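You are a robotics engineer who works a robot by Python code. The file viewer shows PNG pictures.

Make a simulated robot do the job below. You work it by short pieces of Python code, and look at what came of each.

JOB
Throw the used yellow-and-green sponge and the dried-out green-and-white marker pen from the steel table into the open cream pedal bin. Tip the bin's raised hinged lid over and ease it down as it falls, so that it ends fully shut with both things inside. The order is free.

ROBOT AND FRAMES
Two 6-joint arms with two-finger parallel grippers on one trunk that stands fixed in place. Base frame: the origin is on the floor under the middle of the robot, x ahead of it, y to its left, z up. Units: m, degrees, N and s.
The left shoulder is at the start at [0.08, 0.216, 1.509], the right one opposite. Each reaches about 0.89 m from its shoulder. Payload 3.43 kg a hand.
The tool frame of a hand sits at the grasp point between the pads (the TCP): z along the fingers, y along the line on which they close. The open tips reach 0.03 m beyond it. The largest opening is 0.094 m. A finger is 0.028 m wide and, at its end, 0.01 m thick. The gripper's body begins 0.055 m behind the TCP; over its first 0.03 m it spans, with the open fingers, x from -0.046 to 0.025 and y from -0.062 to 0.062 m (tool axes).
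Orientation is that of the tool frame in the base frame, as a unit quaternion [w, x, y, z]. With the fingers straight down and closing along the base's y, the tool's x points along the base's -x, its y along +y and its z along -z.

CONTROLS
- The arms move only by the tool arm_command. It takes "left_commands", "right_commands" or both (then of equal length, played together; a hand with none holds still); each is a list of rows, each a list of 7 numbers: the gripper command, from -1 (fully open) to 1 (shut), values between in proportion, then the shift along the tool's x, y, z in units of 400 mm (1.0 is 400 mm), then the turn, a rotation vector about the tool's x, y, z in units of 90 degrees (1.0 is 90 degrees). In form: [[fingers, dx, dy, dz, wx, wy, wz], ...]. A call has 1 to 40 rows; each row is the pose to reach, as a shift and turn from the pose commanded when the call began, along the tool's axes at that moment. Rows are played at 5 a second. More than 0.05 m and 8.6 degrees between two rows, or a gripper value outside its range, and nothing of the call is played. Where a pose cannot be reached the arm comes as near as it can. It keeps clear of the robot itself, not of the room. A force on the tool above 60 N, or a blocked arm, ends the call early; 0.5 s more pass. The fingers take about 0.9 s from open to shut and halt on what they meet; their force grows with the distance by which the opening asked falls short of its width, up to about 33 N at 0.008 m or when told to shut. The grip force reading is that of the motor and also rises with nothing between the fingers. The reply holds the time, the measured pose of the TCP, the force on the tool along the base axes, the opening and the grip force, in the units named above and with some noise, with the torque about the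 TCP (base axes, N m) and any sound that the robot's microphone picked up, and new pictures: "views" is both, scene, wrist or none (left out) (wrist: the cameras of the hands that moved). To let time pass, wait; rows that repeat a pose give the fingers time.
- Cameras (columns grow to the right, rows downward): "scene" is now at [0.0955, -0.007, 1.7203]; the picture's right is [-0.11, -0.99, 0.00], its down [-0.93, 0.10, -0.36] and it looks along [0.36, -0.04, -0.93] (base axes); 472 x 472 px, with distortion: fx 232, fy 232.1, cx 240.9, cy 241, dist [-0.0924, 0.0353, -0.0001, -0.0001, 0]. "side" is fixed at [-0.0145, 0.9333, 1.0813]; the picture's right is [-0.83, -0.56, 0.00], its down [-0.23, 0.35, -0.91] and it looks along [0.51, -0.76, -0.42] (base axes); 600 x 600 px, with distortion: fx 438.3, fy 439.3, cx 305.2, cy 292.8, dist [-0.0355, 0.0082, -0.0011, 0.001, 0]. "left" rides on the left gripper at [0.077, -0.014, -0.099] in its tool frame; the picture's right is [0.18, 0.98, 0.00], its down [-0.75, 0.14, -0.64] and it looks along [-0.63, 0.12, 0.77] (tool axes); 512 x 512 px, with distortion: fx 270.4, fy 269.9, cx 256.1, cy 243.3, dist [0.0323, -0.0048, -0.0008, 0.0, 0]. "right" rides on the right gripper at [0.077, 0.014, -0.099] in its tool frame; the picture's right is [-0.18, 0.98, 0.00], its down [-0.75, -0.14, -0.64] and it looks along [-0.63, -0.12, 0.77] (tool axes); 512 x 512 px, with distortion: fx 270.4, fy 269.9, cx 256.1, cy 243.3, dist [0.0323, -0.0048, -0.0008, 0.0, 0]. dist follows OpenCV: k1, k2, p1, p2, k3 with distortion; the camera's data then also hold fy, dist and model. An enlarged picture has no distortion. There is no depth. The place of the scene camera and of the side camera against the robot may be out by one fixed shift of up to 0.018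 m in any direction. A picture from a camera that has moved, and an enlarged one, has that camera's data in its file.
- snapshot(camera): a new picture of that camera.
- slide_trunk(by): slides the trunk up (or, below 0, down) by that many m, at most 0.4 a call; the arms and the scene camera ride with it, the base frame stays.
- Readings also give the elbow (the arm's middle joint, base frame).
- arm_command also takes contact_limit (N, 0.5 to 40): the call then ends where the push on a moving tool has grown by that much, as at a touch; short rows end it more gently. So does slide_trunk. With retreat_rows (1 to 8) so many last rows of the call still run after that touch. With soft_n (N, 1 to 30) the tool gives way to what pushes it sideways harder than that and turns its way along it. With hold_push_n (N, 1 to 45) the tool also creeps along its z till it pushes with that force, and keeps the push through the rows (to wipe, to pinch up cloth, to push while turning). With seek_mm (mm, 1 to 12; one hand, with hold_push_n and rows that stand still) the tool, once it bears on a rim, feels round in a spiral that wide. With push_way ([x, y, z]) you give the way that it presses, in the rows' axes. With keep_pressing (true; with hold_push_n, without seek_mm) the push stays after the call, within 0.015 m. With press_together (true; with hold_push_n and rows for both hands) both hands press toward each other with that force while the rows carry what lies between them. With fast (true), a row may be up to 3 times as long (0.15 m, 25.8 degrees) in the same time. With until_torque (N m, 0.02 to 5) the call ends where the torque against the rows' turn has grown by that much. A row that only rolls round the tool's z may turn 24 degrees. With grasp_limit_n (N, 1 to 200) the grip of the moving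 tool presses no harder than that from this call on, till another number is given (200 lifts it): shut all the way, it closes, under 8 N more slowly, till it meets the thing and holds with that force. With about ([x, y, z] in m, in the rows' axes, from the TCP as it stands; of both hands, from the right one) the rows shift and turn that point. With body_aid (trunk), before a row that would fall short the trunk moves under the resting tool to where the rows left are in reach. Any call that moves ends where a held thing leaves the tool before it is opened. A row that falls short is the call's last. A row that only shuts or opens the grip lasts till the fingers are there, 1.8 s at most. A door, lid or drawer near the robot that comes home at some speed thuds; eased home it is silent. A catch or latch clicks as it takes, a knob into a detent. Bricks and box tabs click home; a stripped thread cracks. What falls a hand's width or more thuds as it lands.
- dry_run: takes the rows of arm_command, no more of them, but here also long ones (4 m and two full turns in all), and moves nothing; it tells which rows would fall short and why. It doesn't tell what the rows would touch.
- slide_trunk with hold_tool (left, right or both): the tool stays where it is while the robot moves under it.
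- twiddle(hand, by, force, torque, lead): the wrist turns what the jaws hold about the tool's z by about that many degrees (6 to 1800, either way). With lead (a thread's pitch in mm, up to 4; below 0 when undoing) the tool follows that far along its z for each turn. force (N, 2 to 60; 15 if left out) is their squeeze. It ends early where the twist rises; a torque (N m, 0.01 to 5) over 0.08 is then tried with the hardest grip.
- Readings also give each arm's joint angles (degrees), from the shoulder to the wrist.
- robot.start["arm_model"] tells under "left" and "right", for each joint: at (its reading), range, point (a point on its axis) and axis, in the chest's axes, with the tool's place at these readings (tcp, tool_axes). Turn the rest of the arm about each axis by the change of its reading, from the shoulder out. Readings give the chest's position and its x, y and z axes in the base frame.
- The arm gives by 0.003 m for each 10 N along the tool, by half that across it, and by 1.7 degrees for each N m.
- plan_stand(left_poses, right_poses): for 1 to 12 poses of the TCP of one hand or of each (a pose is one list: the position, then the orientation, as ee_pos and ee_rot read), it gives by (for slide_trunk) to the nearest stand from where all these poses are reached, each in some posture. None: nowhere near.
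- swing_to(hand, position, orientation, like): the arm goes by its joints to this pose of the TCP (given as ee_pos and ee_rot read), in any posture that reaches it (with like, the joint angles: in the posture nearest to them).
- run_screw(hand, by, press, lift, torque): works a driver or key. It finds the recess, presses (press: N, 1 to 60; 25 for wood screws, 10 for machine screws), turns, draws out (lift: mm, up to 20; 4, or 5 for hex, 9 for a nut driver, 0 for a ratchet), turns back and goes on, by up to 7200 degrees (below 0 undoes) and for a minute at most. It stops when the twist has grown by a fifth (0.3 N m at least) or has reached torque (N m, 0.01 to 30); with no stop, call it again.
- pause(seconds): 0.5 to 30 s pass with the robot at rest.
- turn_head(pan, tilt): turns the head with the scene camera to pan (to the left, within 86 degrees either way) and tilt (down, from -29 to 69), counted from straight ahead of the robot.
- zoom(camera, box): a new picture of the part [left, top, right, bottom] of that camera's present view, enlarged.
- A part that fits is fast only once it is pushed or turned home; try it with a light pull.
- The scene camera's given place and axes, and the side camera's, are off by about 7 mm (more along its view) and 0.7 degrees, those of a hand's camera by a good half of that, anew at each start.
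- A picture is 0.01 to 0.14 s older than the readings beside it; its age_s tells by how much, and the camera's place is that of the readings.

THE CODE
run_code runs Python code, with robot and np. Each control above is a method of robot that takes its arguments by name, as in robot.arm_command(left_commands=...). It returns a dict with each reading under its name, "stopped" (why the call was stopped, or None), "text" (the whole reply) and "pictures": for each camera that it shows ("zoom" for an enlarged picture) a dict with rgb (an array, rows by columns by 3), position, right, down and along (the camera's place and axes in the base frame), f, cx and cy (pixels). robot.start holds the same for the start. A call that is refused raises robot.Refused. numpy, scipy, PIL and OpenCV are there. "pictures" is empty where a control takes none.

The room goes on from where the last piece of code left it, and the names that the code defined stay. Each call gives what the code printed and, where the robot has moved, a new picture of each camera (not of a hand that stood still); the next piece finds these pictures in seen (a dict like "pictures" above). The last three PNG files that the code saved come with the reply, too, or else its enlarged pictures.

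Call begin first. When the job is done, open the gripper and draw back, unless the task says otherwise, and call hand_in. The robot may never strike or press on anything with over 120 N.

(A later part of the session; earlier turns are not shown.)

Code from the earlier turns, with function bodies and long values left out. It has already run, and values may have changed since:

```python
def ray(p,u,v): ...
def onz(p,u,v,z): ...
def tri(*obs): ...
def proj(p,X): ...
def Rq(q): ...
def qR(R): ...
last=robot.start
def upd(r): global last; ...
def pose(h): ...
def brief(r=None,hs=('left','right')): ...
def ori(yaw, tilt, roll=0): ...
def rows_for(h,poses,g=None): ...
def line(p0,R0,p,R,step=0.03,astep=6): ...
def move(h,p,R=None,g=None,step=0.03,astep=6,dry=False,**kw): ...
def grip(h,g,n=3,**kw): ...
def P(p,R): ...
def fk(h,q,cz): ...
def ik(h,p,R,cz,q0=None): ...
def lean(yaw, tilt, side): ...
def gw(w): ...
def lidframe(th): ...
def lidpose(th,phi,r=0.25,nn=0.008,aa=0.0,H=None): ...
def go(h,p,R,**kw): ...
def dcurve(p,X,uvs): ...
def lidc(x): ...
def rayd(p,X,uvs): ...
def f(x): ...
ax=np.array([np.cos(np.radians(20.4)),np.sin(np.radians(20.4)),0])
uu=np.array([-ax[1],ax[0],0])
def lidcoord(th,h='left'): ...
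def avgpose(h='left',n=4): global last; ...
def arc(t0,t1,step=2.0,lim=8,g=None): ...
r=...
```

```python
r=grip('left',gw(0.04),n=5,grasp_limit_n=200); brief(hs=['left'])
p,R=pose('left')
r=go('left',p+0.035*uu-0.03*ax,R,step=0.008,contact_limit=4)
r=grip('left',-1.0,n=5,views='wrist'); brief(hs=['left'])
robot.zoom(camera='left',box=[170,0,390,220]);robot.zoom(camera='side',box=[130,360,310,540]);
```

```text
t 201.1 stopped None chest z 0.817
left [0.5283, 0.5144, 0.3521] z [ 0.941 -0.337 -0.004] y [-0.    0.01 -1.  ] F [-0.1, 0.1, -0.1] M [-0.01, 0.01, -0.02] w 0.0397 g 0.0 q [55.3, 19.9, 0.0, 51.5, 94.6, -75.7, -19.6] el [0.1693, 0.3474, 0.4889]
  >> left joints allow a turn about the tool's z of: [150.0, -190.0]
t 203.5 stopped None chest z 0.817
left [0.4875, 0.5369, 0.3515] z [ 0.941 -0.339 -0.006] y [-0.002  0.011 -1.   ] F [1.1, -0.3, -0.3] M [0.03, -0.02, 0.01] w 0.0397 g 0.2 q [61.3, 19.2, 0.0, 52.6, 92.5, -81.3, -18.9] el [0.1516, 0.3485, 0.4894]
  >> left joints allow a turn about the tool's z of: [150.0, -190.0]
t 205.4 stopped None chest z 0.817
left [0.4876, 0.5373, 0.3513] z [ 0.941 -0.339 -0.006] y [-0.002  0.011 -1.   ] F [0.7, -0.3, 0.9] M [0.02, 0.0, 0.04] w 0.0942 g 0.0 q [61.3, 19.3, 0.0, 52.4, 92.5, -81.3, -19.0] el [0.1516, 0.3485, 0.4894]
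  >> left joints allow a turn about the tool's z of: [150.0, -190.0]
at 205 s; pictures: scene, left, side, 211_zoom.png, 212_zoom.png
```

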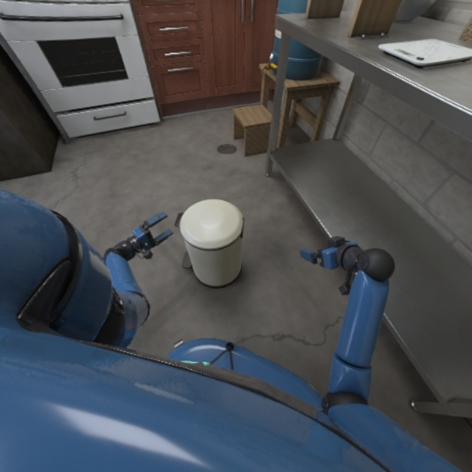

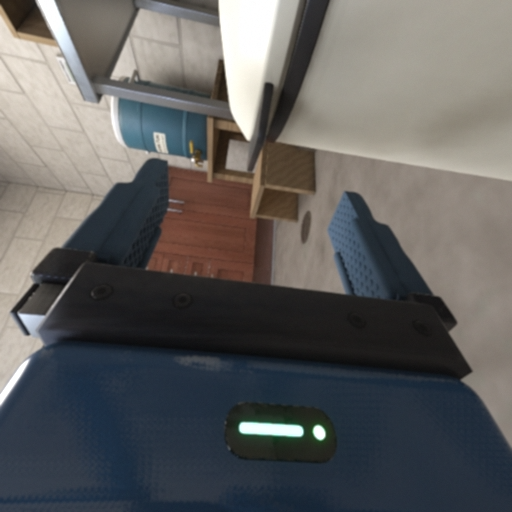

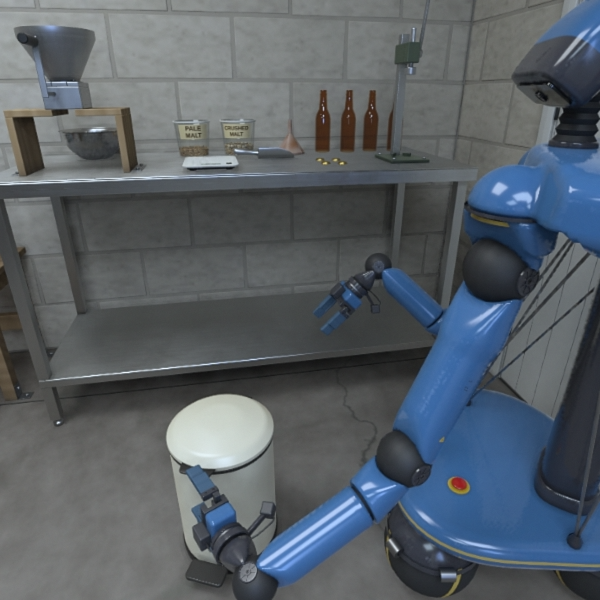

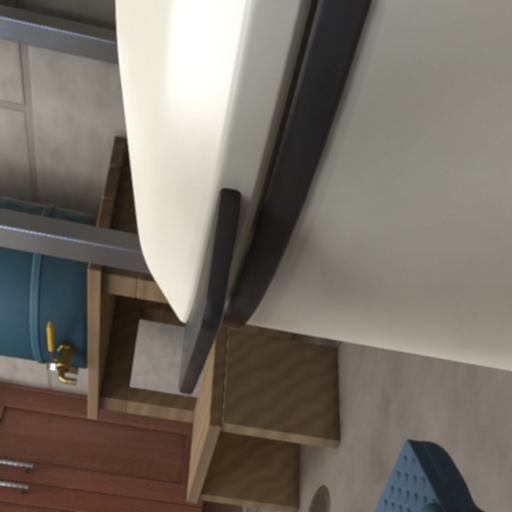

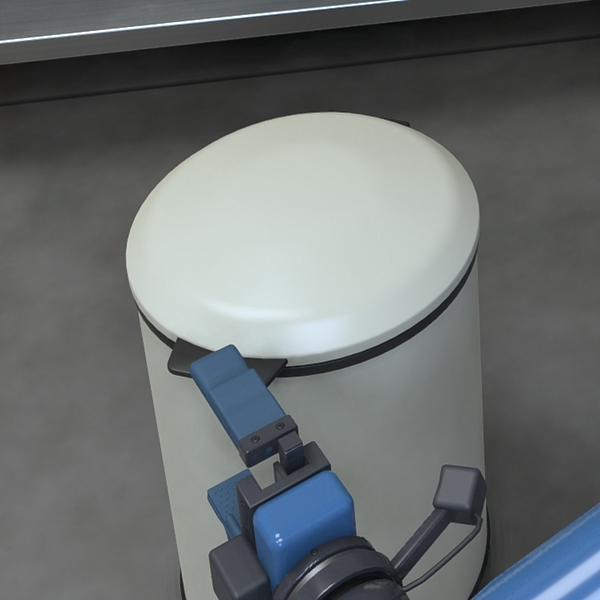

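```python
p,R=pose('left')
r=go('left',[0.43,0.56,0.46],R,step=0.02)
r=upd(robot.slide_trunk(by=0.35)); brief()
r=go('left',[0.40,0.55,0.72],ori(-15,25))
upd(robot.pause(seconds=2)); brief()
robot.zoom(camera='side',box=[230,90,450,210])
robot.zoom(camera='side',box=[120,285,400,600])
robot.zoom(camera='scene',box=[160,210,280,330]);
```

```text
t 207.3 stopped None chest z 0.817
left [0.4293, 0.5616, 0.4619] z [ 0.942 -0.336 -0.008] y [-0.005  0.01  -1.   ] F [-0.8, 0.0, 0.2] M [-0.02, -0.01, 0.0] w 0.0942 g 0.0 q [69.4, 13.8, 0.0, 80.8, 89.5, -89.0, 4.2] el [0.1214, 0.3305, 0.4729]
  >> left joints allow a turn about the tool's z of: [170.0, -160.0]
t 212.2 stopped None chest z 1.1667
left [0.4288, 0.56, 0.8111] z [ 0.941 -0.337 -0.008] y [-0.004  0.011 -1.   ] F [0.1, -0.2, 0.6] M [0.02, 0.01, 0.02] w 0.0942 g 0.0 q [69.3, 13.8, 0.0, 80.7, 89.6, -89.0, 4.0] el [0.1226, 0.3323, 0.8243]
right [0.5484, -0.039, 0.8365] z [ 0.503  0.495 -0.708] y [-0.703  0.711 -0.003] F [0.0, -0.4, 0.6] M [0.02, 0.01, 0.0] w 0.0938 g 0.0 q [-11.7, 9.9, 0.0, 117.8, 22.5, -87.8, -25.6] el [0.1749, -0.1977, 0.8188]
t 216.2 stopped None chest z 1.1668
left [0.401, 0.5499, 0.7197] z [ 0.405 -0.113 -0.907] y [ 0.261  0.965 -0.004] F [0.1, 0.1, -0.6] M [-0.04, -0.02, 0.03] w 0.0942 g 0.1 q [56.4, 13.4, 0.0, 98.3, 24.1, -102.4, -64.2] el [0.1457, 0.315, 0.8242]
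  >> left joints allow a turn about the tool's z of: [100.0, -230.0]
t 218.2 stopped None chest z 1.1668
left [0.4011, 0.5499, 0.7197] z [ 0.405 -0.114 -0.907] y [ 0.259  0.966 -0.006] F [0.6, 0.4, 0.7] M [-0.02, 0.0, 0.01] w 0.0942 g 0.0 q [56.4, 13.4, 0.0, 98.3, 24.2, -102.4, -64.2] el [0.1475, 0.316, 0.8223]
right [0.5484, -0.0397, 0.838] z [ 0.503  0.495 -0.708] y [-0.703  0.711 -0.003] F [0.3, -1.3, 0.0] M [0.0, 0.0, 0.02] w 0.0938 g 0.1 q [-11.7, 9.9, 0.0, 117.9, 22.5, -88.0, -25.6] el [0.1798, -0.1991, 0.8158]
at 218 s; pictures: scene, right, left, side, 220_zoom.png, 221_zoom.png, 222_zoom.png
```

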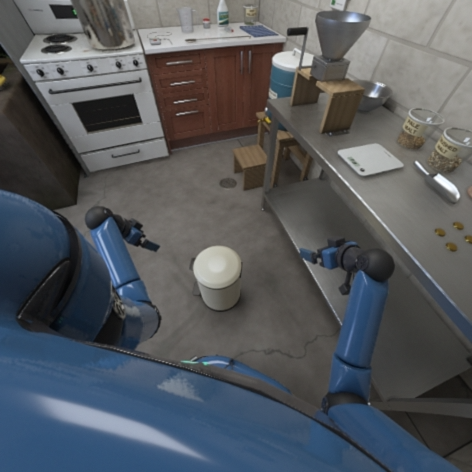

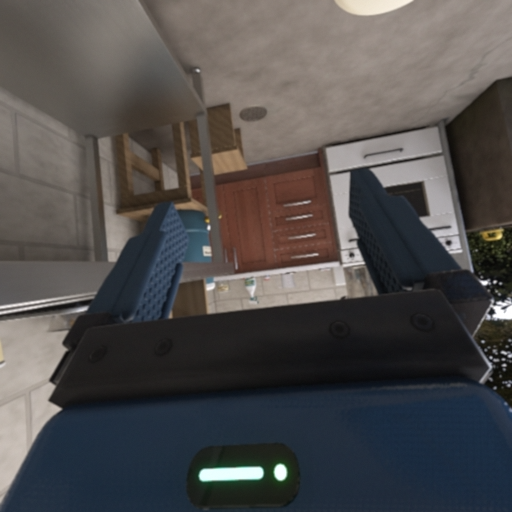

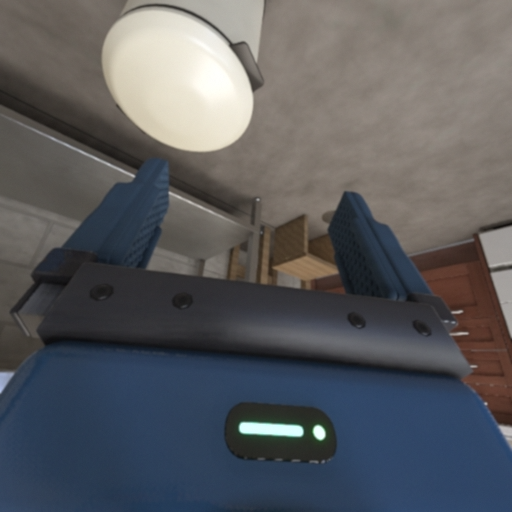

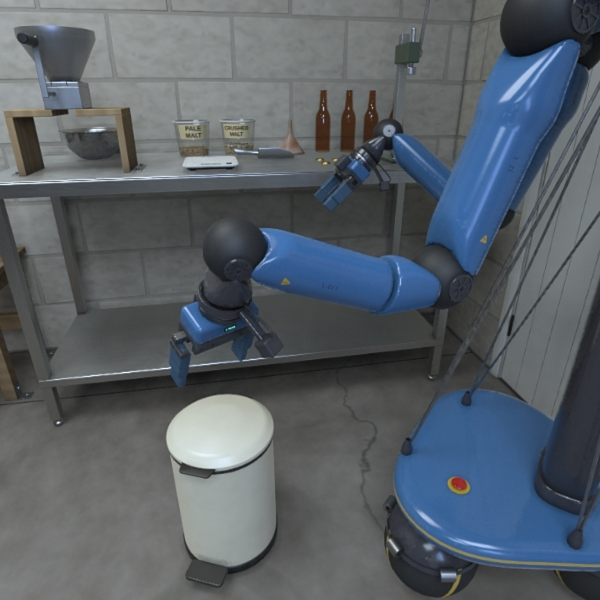

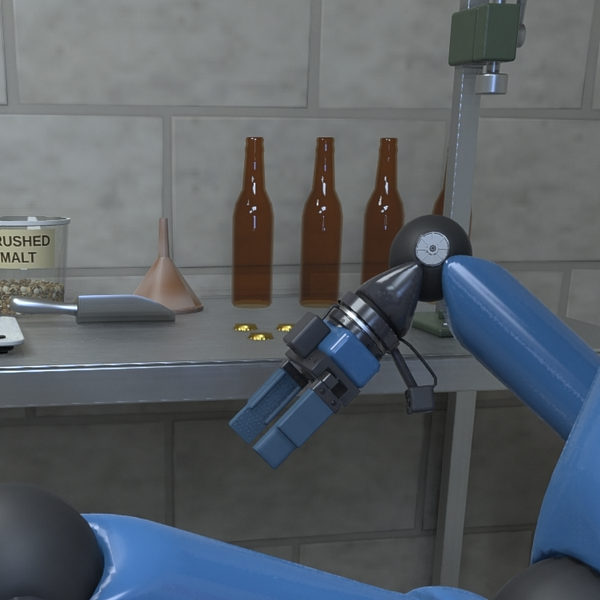

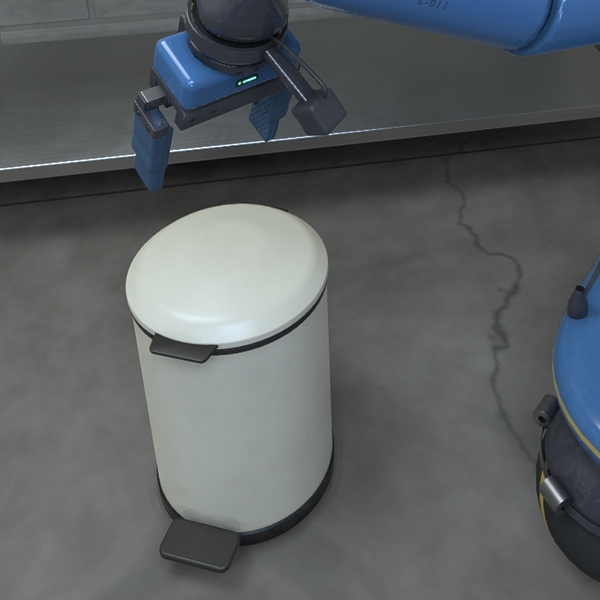

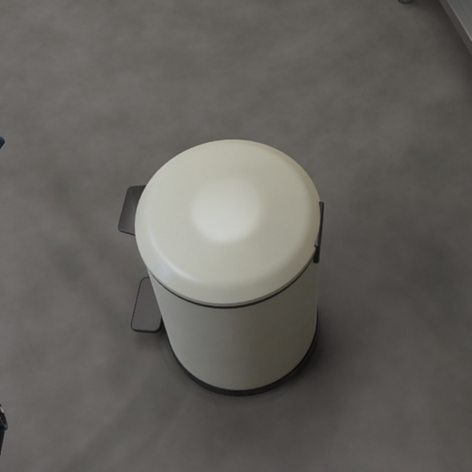

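Request:
hand_in()

```text
Handed in.
```

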